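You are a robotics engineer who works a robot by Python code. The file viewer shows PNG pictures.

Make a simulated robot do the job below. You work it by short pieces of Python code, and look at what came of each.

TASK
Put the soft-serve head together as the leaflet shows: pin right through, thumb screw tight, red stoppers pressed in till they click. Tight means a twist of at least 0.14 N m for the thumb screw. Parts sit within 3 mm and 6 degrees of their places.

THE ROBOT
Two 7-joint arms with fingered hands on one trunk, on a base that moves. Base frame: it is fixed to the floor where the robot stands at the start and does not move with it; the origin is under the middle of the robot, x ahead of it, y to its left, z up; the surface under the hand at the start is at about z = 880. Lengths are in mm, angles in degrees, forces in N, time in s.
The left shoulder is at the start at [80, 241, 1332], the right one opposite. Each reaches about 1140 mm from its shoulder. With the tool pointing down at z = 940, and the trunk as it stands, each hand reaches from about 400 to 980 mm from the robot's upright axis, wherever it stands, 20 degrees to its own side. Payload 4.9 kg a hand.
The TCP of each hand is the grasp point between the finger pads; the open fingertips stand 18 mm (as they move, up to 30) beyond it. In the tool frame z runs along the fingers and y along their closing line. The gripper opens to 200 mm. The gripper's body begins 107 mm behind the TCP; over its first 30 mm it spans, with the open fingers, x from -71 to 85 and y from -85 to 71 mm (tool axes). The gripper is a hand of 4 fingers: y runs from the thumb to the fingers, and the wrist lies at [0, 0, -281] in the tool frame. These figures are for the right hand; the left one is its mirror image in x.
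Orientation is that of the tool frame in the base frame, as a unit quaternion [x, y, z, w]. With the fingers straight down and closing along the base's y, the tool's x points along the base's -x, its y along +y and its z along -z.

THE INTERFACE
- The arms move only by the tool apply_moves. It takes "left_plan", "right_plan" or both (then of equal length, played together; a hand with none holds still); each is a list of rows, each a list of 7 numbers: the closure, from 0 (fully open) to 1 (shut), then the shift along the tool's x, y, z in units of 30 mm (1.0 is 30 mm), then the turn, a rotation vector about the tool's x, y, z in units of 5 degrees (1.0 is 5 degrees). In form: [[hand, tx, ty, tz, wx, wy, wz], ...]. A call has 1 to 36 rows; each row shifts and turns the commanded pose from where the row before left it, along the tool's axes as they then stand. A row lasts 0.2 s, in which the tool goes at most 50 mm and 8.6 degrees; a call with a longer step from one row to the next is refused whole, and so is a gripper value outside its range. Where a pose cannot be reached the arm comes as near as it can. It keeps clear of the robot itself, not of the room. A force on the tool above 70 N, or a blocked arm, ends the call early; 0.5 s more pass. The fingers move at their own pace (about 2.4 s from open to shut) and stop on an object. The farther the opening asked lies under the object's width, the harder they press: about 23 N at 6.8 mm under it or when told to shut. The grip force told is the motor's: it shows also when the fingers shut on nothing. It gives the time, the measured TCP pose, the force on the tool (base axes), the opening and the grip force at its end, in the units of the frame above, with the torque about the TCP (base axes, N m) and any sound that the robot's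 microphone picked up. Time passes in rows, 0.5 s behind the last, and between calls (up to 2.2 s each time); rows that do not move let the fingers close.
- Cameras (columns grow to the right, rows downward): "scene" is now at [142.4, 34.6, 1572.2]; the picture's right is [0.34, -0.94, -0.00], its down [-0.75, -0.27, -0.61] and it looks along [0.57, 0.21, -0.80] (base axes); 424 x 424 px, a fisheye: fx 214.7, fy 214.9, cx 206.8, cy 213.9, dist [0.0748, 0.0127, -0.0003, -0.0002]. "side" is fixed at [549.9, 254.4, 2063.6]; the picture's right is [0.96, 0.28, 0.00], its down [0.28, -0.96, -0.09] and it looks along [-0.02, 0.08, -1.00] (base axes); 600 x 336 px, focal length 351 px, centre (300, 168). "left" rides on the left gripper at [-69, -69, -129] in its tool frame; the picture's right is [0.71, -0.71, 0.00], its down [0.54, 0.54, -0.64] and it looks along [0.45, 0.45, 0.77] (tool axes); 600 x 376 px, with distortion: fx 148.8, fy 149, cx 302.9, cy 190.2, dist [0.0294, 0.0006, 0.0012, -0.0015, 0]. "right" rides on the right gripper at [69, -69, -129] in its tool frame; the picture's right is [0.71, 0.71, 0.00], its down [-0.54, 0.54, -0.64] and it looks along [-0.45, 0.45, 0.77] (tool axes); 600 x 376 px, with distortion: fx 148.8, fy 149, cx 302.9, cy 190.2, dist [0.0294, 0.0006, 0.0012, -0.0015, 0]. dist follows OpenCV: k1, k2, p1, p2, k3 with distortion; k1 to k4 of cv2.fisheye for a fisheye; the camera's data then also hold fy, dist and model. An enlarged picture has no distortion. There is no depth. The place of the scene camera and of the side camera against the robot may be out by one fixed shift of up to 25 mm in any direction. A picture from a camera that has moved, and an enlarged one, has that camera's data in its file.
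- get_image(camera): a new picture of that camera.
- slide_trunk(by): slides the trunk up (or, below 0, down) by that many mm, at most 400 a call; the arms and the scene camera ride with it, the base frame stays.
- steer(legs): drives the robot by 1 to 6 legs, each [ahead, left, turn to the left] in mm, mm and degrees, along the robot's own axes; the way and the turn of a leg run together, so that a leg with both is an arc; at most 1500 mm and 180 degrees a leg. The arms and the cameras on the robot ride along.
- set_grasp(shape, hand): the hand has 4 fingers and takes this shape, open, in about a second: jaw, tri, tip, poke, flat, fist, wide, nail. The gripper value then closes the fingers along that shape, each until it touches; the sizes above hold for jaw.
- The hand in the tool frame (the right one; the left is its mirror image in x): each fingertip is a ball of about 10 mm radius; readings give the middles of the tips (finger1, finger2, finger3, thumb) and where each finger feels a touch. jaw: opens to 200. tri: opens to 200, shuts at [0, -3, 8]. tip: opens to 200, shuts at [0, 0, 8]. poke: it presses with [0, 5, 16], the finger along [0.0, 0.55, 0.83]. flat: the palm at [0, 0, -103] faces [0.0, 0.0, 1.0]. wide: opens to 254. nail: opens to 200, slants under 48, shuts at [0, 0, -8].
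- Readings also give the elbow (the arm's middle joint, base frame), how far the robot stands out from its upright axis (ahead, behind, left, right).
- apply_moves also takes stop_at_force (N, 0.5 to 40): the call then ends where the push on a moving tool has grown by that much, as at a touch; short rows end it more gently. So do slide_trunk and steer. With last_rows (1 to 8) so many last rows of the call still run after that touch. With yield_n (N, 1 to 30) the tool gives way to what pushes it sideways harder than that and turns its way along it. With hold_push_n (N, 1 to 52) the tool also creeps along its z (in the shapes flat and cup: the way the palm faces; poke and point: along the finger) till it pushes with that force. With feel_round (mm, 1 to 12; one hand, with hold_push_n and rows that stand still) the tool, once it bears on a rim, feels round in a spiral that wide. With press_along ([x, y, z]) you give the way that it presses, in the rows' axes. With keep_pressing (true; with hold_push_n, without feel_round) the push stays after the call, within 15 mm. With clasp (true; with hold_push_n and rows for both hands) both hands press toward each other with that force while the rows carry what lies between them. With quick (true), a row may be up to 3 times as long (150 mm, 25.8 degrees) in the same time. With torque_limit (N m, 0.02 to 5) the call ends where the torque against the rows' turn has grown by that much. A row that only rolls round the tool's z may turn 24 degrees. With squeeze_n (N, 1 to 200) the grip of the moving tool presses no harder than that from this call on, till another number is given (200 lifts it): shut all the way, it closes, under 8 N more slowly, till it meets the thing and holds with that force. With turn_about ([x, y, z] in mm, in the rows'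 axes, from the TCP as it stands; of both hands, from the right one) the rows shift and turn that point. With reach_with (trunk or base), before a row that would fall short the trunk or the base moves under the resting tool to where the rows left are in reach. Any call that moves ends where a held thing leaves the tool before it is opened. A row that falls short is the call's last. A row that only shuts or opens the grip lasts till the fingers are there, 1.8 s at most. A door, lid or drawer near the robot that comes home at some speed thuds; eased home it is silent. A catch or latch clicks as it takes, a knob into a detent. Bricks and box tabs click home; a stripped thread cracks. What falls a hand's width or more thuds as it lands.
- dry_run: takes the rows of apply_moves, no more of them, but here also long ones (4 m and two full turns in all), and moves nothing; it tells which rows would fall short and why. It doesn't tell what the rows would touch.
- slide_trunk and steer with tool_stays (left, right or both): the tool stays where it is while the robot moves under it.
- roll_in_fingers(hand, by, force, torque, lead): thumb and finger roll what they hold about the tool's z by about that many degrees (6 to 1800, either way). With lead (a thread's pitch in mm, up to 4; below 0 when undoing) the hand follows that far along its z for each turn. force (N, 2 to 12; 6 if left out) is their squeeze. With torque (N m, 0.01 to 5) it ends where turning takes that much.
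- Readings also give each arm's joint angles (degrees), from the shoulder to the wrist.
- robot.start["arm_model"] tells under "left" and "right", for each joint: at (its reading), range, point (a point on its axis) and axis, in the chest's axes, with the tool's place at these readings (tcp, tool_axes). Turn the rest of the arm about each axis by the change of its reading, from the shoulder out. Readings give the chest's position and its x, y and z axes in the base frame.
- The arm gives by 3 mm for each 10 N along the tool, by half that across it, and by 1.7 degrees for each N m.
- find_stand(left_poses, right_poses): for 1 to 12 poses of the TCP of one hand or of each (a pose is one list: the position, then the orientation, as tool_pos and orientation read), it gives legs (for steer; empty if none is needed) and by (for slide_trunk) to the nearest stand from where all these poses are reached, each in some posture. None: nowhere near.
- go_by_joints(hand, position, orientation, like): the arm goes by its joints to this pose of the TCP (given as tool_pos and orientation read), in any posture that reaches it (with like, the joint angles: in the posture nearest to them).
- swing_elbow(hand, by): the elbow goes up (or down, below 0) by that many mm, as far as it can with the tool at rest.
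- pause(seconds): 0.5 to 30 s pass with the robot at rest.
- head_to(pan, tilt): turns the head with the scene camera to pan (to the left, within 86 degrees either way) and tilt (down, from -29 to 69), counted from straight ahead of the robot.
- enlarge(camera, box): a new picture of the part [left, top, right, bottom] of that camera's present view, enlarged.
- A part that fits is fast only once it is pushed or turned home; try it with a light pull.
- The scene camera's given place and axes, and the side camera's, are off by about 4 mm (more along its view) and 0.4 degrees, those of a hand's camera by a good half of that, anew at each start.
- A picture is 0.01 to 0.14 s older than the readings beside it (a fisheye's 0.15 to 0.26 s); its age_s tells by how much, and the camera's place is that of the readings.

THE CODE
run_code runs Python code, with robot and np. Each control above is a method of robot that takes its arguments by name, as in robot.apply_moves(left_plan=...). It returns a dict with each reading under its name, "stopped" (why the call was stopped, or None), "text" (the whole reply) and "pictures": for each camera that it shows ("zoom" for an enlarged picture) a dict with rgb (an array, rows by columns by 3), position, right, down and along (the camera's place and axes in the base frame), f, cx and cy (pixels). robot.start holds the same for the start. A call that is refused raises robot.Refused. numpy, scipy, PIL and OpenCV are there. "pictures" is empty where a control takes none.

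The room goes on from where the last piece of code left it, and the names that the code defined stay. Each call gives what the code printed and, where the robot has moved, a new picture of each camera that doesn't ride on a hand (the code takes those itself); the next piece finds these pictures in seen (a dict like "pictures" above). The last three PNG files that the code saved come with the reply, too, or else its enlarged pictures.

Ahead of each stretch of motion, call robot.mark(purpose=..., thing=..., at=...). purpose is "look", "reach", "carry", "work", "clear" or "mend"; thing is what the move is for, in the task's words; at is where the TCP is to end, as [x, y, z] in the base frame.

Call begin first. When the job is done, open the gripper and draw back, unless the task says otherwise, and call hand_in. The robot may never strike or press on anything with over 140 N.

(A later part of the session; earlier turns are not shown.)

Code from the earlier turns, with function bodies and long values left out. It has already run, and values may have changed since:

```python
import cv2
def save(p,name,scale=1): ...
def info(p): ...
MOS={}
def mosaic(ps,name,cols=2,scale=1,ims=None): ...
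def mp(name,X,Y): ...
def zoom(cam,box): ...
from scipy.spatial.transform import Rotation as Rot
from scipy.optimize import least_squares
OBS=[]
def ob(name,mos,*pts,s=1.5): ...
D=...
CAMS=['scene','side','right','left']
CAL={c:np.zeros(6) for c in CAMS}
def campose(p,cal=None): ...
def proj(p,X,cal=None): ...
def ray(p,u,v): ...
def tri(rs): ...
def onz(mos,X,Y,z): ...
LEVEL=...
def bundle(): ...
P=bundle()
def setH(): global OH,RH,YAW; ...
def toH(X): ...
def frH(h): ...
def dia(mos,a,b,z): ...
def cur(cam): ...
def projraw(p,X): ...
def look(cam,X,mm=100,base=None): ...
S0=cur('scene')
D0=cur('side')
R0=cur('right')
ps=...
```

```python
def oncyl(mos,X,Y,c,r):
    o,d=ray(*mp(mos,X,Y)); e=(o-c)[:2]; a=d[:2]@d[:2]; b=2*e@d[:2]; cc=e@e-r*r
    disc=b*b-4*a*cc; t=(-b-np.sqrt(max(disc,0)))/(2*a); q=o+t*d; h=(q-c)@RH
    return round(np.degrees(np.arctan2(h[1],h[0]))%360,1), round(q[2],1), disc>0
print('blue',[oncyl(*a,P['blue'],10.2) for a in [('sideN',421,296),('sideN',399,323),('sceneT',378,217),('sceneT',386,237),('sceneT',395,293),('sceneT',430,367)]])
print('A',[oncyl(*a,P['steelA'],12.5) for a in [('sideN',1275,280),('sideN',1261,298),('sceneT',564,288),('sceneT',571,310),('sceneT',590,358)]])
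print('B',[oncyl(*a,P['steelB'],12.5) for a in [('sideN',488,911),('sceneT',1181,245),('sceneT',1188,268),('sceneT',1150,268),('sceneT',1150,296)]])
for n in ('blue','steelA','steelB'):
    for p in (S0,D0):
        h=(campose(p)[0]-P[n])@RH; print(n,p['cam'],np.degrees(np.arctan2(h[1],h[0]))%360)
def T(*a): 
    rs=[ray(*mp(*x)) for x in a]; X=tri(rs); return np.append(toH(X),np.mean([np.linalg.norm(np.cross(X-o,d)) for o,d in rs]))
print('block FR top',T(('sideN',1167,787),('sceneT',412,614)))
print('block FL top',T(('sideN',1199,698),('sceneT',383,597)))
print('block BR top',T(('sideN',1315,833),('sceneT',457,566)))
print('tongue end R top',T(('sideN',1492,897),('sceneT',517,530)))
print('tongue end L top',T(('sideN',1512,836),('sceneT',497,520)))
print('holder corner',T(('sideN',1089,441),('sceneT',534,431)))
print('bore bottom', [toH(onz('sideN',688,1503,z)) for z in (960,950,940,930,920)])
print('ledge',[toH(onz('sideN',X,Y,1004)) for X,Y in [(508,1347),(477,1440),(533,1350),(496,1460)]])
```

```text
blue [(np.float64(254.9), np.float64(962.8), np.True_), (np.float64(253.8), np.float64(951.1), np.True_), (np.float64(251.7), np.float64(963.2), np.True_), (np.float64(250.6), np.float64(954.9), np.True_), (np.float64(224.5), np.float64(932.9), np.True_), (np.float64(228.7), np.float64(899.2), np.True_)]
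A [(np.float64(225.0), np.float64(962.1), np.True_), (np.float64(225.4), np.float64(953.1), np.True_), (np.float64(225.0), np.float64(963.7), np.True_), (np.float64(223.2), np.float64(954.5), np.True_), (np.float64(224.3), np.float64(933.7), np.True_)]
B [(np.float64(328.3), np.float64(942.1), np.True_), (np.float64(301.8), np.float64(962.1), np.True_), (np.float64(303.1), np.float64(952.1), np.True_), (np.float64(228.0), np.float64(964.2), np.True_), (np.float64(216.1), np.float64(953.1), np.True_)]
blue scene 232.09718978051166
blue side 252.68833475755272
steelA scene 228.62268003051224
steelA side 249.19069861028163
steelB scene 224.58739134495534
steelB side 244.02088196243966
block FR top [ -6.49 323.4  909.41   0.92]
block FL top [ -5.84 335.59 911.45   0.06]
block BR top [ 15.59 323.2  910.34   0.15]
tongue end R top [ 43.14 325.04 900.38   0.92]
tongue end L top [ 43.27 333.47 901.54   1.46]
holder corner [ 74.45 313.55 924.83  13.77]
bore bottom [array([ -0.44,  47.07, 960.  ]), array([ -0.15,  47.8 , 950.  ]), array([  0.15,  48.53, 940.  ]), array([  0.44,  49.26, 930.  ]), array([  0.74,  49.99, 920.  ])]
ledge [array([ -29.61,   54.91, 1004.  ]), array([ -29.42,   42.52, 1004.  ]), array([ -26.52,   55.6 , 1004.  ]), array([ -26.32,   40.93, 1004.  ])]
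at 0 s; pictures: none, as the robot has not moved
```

```python
RD=np.diag([-1.,1,-1])
def Ryaw(psi): return Rot.from_euler('z',psi,degrees=True).as_matrix()@RD
def yawof(R): 
    M=R@RD.T; return np.degrees(np.arctan2(M[1,0],M[0,0]))
ST=dict(robot.start)
CMD={h:dict(p=np.array(ST[h+'_tool_pos'],float),R=Ryaw(0),c=0.0) for h in('left','right')}
def pos(h): return np.array(ST[h+'_tool_pos'],float)
def ori(h): return Rot.from_quat(ST[h+'_orientation']).as_matrix()
def curve(pts,blend):
    pts=[np.asarray(p,float) for p in pts]; out=[pts[0]]; marks=[0]
    for i in range(1,len(pts)-1):
        a,b,c=pts[i-1:i+2]; bl=blend[i-1] if hasattr(blend,'__len__') else blend
        la,lc=np.linalg.norm(a-b),np.linalg.norm(c-b)
        ra=min(bl,la*(0.5 if i>1 else 0.9)); rc=min(bl,lc*(0.5 if i<len(pts)-2 else 0.9))
        A=b+(a-b)/max(la,1e-9)*ra; C=b+(c-b)/max(lc,1e-9)*rc
        for k,t in enumerate(np.linspace(0,1,21)):
            out.append((1-t)**2*A+2*t*(1-t)*b+t*t*C)
            if k==10: marks.append(len(out)-1)
    out.append(pts[-1]); marks.append(len(out)-1); out=np.array(out)
    s=np.r_[0,np.cumsum(np.linalg.norm(np.diff(out,axis=0),axis=1))]
    return out,s,s[marks]
def prof(n,ramp=0.3):
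    t=(np.arange(n)+.5)/n; v=np.minimum(1,np.minimum(t,1-t)/ramp); v=np.sin(v*np.pi/2)**1.3+0.05
    return np.cumsum(v)/v.sum()
def plan(h,wps,blend=40,vmax=40,n=None,start=None,wmax=7.5):
    """wps: (pos, R or None, closure or None); poses of the rows"""
    st=start or CMD[h]; ps=[st['p']];Rs=[st['R']];cs=[st['c']]
    for w in wps:
        ps.append(np.asarray(w[0],float)); Rs.append(Rs[-1] if len(w)<2 or w[1] is None else w[1]); cs.append(cs[-1] if len(w)<3 or w[2] is None else w[2])
    out,s,sm=curve(ps,blend)
    def at(x):
        p=np.array([np.interp(x,s,out[:,k]) for k in range(3)])
        i=min(max(np.searchsorted(sm,x)-1,0),len(sm)-2); f=np.clip((x-sm[i])/max(sm[i+1]-sm[i],1e-9),0,1)
        R=Rs[i]@Rot.from_rotvec(Rot.from_matrix(Rs[i].T@Rs[i+1]).as_rotvec()*f).as_matrix()
        return dict(p=p,R=R,c=cs[i]+(cs[i+1]-cs[i])*f)
    for m in ([n] if n else range(2,80)):
        poses=[at(x*s[-1]) for x in prof(m)]; al=[st]+poses
        dv=max(np.linalg.norm(b['p']-a['p']) for a,b in zip(al,al[1:])); dw=max(np.degrees(Rot.from_matrix(a['R'].T@b['R']).magnitude()) for a,b in zip(al,al[1:]))
        if dv<=vmax and dw<=wmax: break
    return poses
def torows(h,poses,start=None):
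    a=start or CMD[h]; rows=[]
    for b in poses:
        rows.append([float(np.clip(b['c'],0,1))]+list(map(float,a['R'].T@(b['p']-a['p'])/30))+list(map(float,np.degrees(Rot.from_matrix(a['R'].T@b['R']).as_rotvec())/5))); a=b
    return rows
LOG=[]
def show(h):
    R=ori(h); print(h,'t',ST['clock'],'posH',toH(pos(h)),'meas-cmd',(pos(h)-CMD[h]['p'])@RH,'yawH %.2f'%(yawof(R)-YAW),'zaxisH(deg)',np.degrees(R[:,2]@RH)[:2],'F_H',np.array(ST[h+'_force'])@RH,'T_H',np.array(ST[h+'_torque'])@RH,'gap',ST[h+'_finger_gap'],'grip',ST[h+'_grip_force'])
    print('   tips',ST[h+'_fingertips'],'j',ST[h+'_joint angles'],'stopped',ST['stopped'],{k:v for k,v in ST.items() if any(w in k for w in('touch','sound','felt','mean'))})
def upd(r):
    global ST
    ST=r; LOG.append({k:v for k,v in r.items() if k!='pictures'}); return r
def run(h,poses,verbose=False,**kw):
    r=upd(robot.apply_moves(**{h+'_plan':torows(h,poses)},**kw)); CMD[h]=dict(poses[-1])
    if r['stopped'] or any(k in kw for k in('hold_push_n','yield_n')): CMD[h]['p']=pos(h)
    if verbose: print(r['text'])
    show(h); return r
def dry(h,poses): 
    r=robot.dry_run(**{h+'_plan':torows(h,poses)}); print(r['text']); return r
def RL(camaz): return Ryaw(camaz+45+YAW)   # left hand, by the azimuth of its camera in the head's frame
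ps=plan('left',[(frH([-100,320,1150]),RL(215),.6),(frH([105,250,1030]),RL(205),.75)],blend=150)
print(len(ps)); r=dry('left',ps); print(r.keys())
seq=[dict(p=frH(a),R=RL(b),c=.7) for a,b in [([-100,320,1150],215),([105,250,985],205),([105,250,1150],205),([0,-48,1150],180),([0,-48,1040],180),([0,0,1150],180),([105,410,1100],156),([105,410,985],156),([105,330,985],128),([5,410,975],180),([-85,410,922],180),([-85,250,922],180),([-41,-93,1060],180)]]
dry('left',seq)
```

```text
29
every row is in reach
left fingertips at the last pose, as now bent (base frame): [[643.0, 427.0, 1021.0], [788.0, 484.0, 1021.0], [731.0, 629.0, 1022.0], [586.0, 572.0, 1021.0]]
dict_keys(['stopped', 'text', 'every row is in reach', 'left fingertips at the last pose, as now bent (base frame)', 'pictures'])
left hand would fall short: row 4, 5, 6, 7, 13 (row 4: the arm would meet the other arm; short by 282.0 mm and 22.0 degrees; another posture of the arm reaches the last pose; with reach_with the robot looks for a place from which the rows are in reach)
left fingertips at the last pose, as now bent (base frame): [[439.0, 121.0, 1050.0], [594.0, 112.0, 1050.0], [603.0, 267.0, 1051.0], [448.0, 277.0, 1051.0]]
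at 0 s; pictures: scene, side
```

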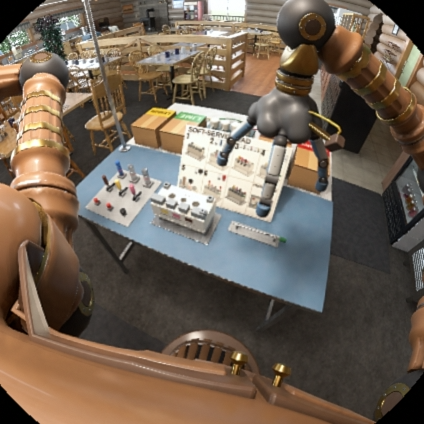

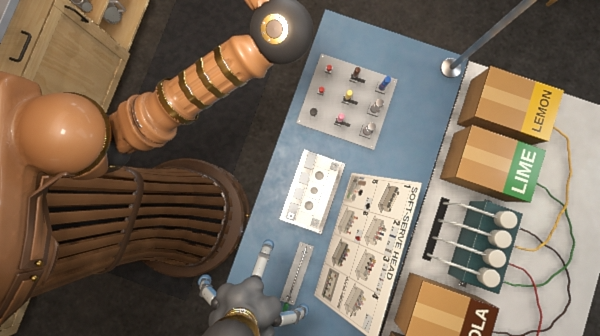

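```python
def RR(camaz): return Ryaw(camaz+135+YAW)
pl=plan('left',[(frH([0,325,1110]),RL(205),.7)],vmax=42)
pr=plan('right',[(frH([20,-385,1090]),RR(270),.72)],n=len(pl))
print(len(pl))
print(robot.dry_run(left_plan=torows('left',pl),right_plan=torows('right',pr))['text'])
seq=[dict(p=frH(a),R=RL(b),c=.7) for a,b in [([0,325,1110],205),([105,250,985],205),([105,250,1150],205),([0,-48,1150],180),([0,-48,1040],180),([0,0,1150],180),([105,410,1100],156),([105,410,985],156),([105,330,985],128),([5,410,975],180),([-85,410,922],180),([-85,250,922],180),([-41,-93,1060],180)]]
seqr=[dict(p=frH([20,-385,1090]),R=RR(270),c=.7)]*len(seq)
print(robot.dry_run(left_plan=torows('left',seq),right_plan=torows('right',seqr))['text'])
seqr=[dict(p=frH(a),R=RR(270),c=.7) for a in ([20,-385,1090],[40,-375,920],[40,-375,960],[-41,-320,1027],[-41,-110,1027],[-41,-93,1060])]
dry('right',seqr)
```

```text
20
every row is in reach
left fingertips at the last pose, as now bent (base frame): [[543.0, 508.0, 1101.0], [688.0, 565.0, 1101.0], [631.0, 710.0, 1102.0], [486.0, 653.0, 1101.0]]
right fingertips at the last pose, as now bent (base frame): [[484.0, -175.0, 1082.0], [493.0, -21.0, 1081.0], [647.0, -30.0, 1081.0], [638.0, -185.0, 1082.0]]
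every row is in reach
left fingertips at the last pose, as now bent (base frame): [[439.0, 121.0, 1050.0], [594.0, 112.0, 1050.0], [603.0, 267.0, 1051.0], [448.0, 276.0, 1051.0]]
right fingertips at the last pose, as now bent (base frame): [[484.0, -175.0, 1082.0], [493.0, -21.0, 1082.0], [647.0, -31.0, 1082.0], [638.0, -185.0, 1082.0]]
every row is in reach
right fingertips at the last pose, as now bent (base frame): [[440.0, 120.0, 1051.0], [450.0, 274.0, 1051.0], [603.0, 264.0, 1051.0], [595.0, 110.0, 1051.0]]
at 0 s; pictures: scene, side
```

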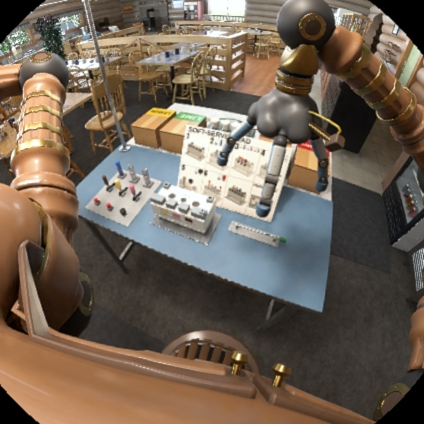

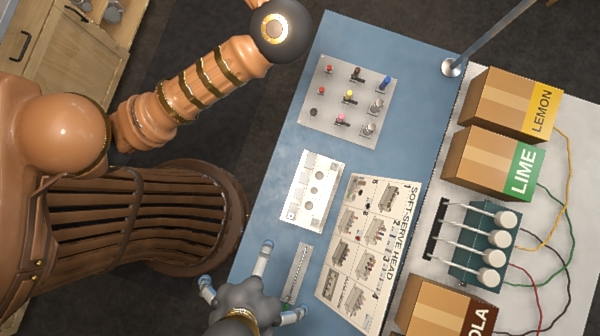

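```python
robot.mark(purpose='reach',thing='steel piston',at=list(map(float,pl[-1]['p'])))
r=upd(robot.apply_moves(left_plan=torows('left',pl),right_plan=torows('right',pr))); CMD['left']=dict(pl[-1]); CMD['right']=dict(pr[-1])
print(r['text']); show('left'); show('right')
L1=cur('left'); R1=cur('right')
mosaic([L1,R1],'a',1,2)
ps=[look('left',P[n]-[0,0,40],110,L1) for n in('blue','steelA','steelB')]+[look('left',frH([20,250,900]),90,L1)]
print([p['f'] for p in ps]); mosaic(ps,'L1N',2,1.5)
```

```text
clock: 5.2
left_tool_pos: [586.7, 607.4, 1110.5]
left_orientation: [0.836, 0.549, -0.002, -0.001]
left_force: [0.0, 0.4, -1.1]
left_torque: [-0.03, -0.01, -0.02]
left_finger_gap: 59.6
left_grip_force: 0.0
left_shape: jaw
left_fingertips: [[-39.9, 0.2, 7.8], [0.1, 40.0, 7.7], [40.5, 0.0, 8.2], [0.1, -40.8, 7.9]]
left_joint angles: [-11.3, 99.7, 90.3, 101.3, -98.6, -87.8, -113.2]
left_elbow: [522.0, 193.4, 1404.8]
right_tool_pos: [567.6, -104.2, 1090.2]
right_orientation: [-0.355, 0.935, 0.001, -0.001]
right_force: [-0.5, -0.2, 0.7]
right_torque: [-0.02, -0.01, 0.02]
right_finger_gap: 56.9
right_grip_force: 0.1
right_shape: jaw
right_fingertips: [[38.3, 0.0, 8.3], [0.1, 37.6, 8.4], [-37.4, 0.0, 7.6], [-0.8, -37.8, 8.1]]
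right_joint angles: [41.2, 90.1, -83.6, 122.9, 92.7, -95.2, -49.7]
right_elbow: [444.3, -505.9, 1337.2]
left joints allow a turn about the tool's z of: [60.0, -280.0]
right joints allow a turn about the tool's z of: [220.0, -120.0]
trunk travel left (down, up): [-350.0, 490.0]
robot x, y, heading: [-2.5, 0.1, 0.2]
stands out: [674.0, 299.0, 695.0, 580.0]
chest position: [24.8, -0.5, 1334.5]
chest axes: [[0.9998, 0.0, -0.018], [0.0, 1.0, -0.0002], [0.018, 0.0002, 0.9998]]
head pan, tilt: [20.0, 51.8]
left t 5.2 posH [  -2.43  322.43 1110.5 ] meas-cmd [-2.43 -2.57  0.5 ] yawH -110.01 zaxisH(deg) [-0.25 -0.05] F_H [-0.02  0.4  -1.1 ] T_H [-0.03 -0.01 -0.02] gap 59.6 grip 0.0
   tips [[-39.9, 0.2, 7.8], [0.1, 40.0, 7.7], [40.5, 0.0, 8.2], [0.1, -40.8, 7.9]] j [-11.3, 99.7, 90.3, 101.3, -98.6, -87.8, -113.2] stopped None {}
right t 5.2 posH [  20.73 -389.05 1090.2 ] meas-cmd [ 0.73 -4.05  0.2 ] yawH 44.98 zaxisH(deg) [-0.15  0.06] F_H [-0.49 -0.23  0.7 ] T_H [-0.02 -0.01  0.02] gap 56.9 grip 0.1
   tips [[38.3, 0.0, 8.3], [0.1, 37.6, 8.4], [-37.4, 0.0, 7.6], [-0.8, -37.8, 8.1]] j [41.2, 90.1, -83.6, 122.9, 92.7, -95.2, -49.7] stopped None {}
[1292.5, 1216.9, 1145.5, 1332.9]
at 5 s; pictures: scene, side, a.png, L1N.png
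```

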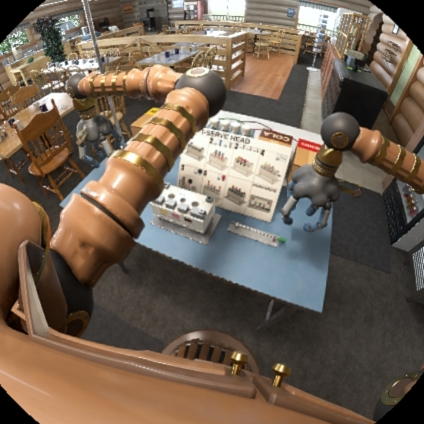

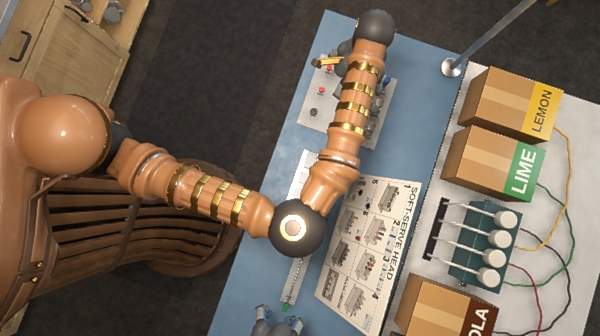

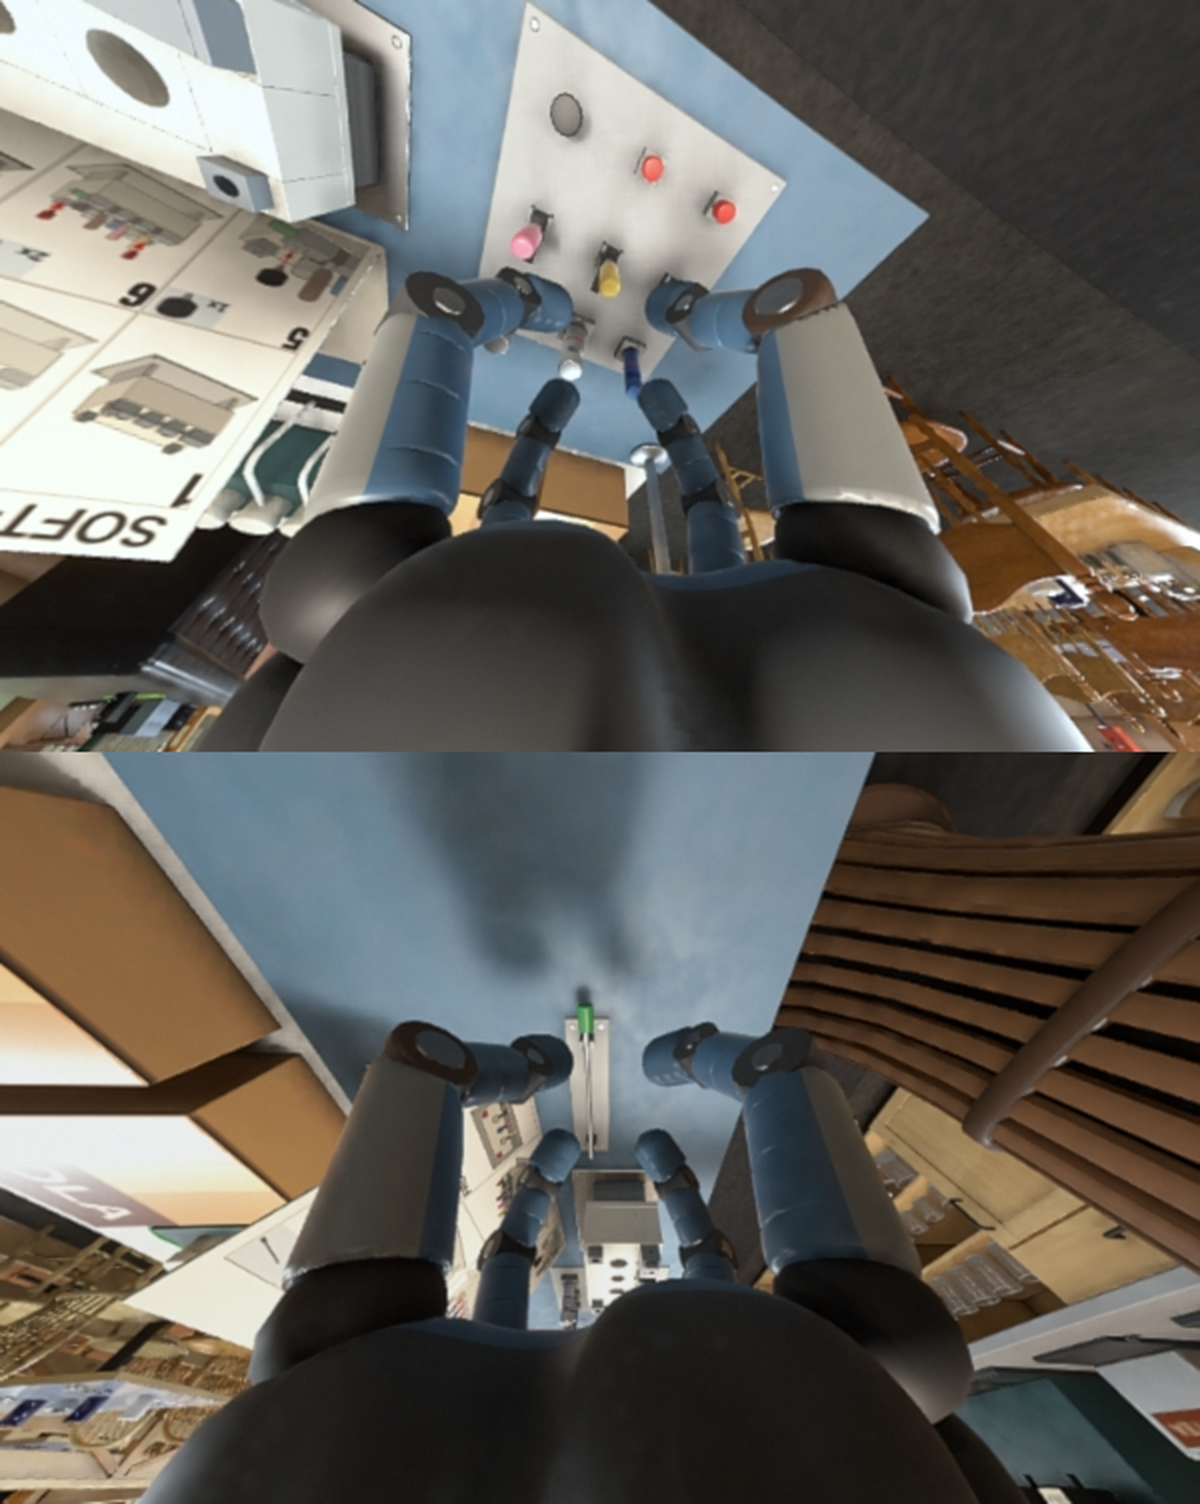

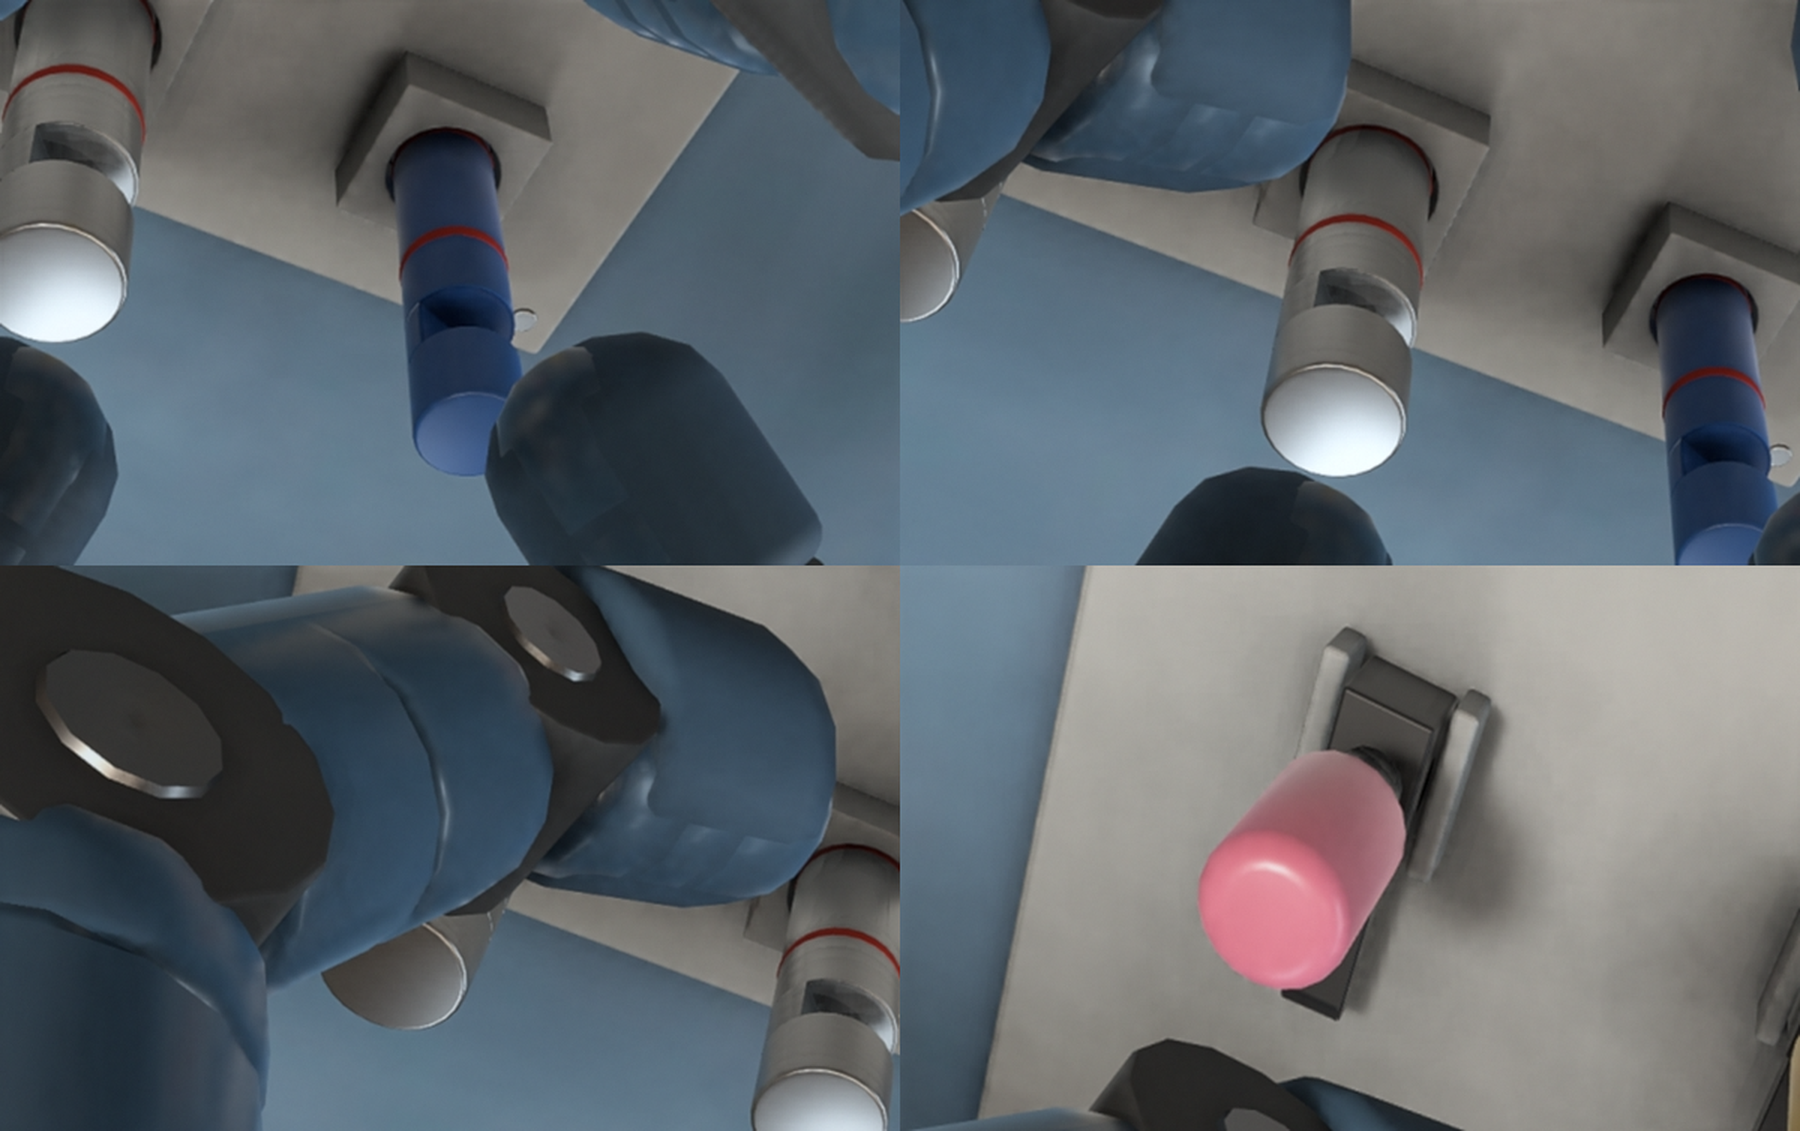

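```python
ps=[look('left',P[n],50,L1) for n in('trFL','trFR','hbFL','sockL','bore1')]+[look('left',P['steelA']-[0,0,22],45,L1)]
mosaic(ps,'L1a',2,1.4)
ps=[look('left',P[n],50,L1) for n in('red1','red2','screw','yellow')]+[look('left',P['blue']-[0,0,22],45,L1),look('left',frH([66,116,887]),50,L1)]
mosaic(ps,'L1b',2,1.4)
ps=[look('right',frH(h),m,R1) for h,m in(([40,-378,900],80),([40,-185,900],80),([0,-115,900],120),([-30,-100,1015],90),([0,0,1000],150),([20,-90,1015],90))]
mosaic(ps,'R1a',2,1.4)
```

```text
at 5 s; pictures: L1a.png, L1b.png, R1a.png
```

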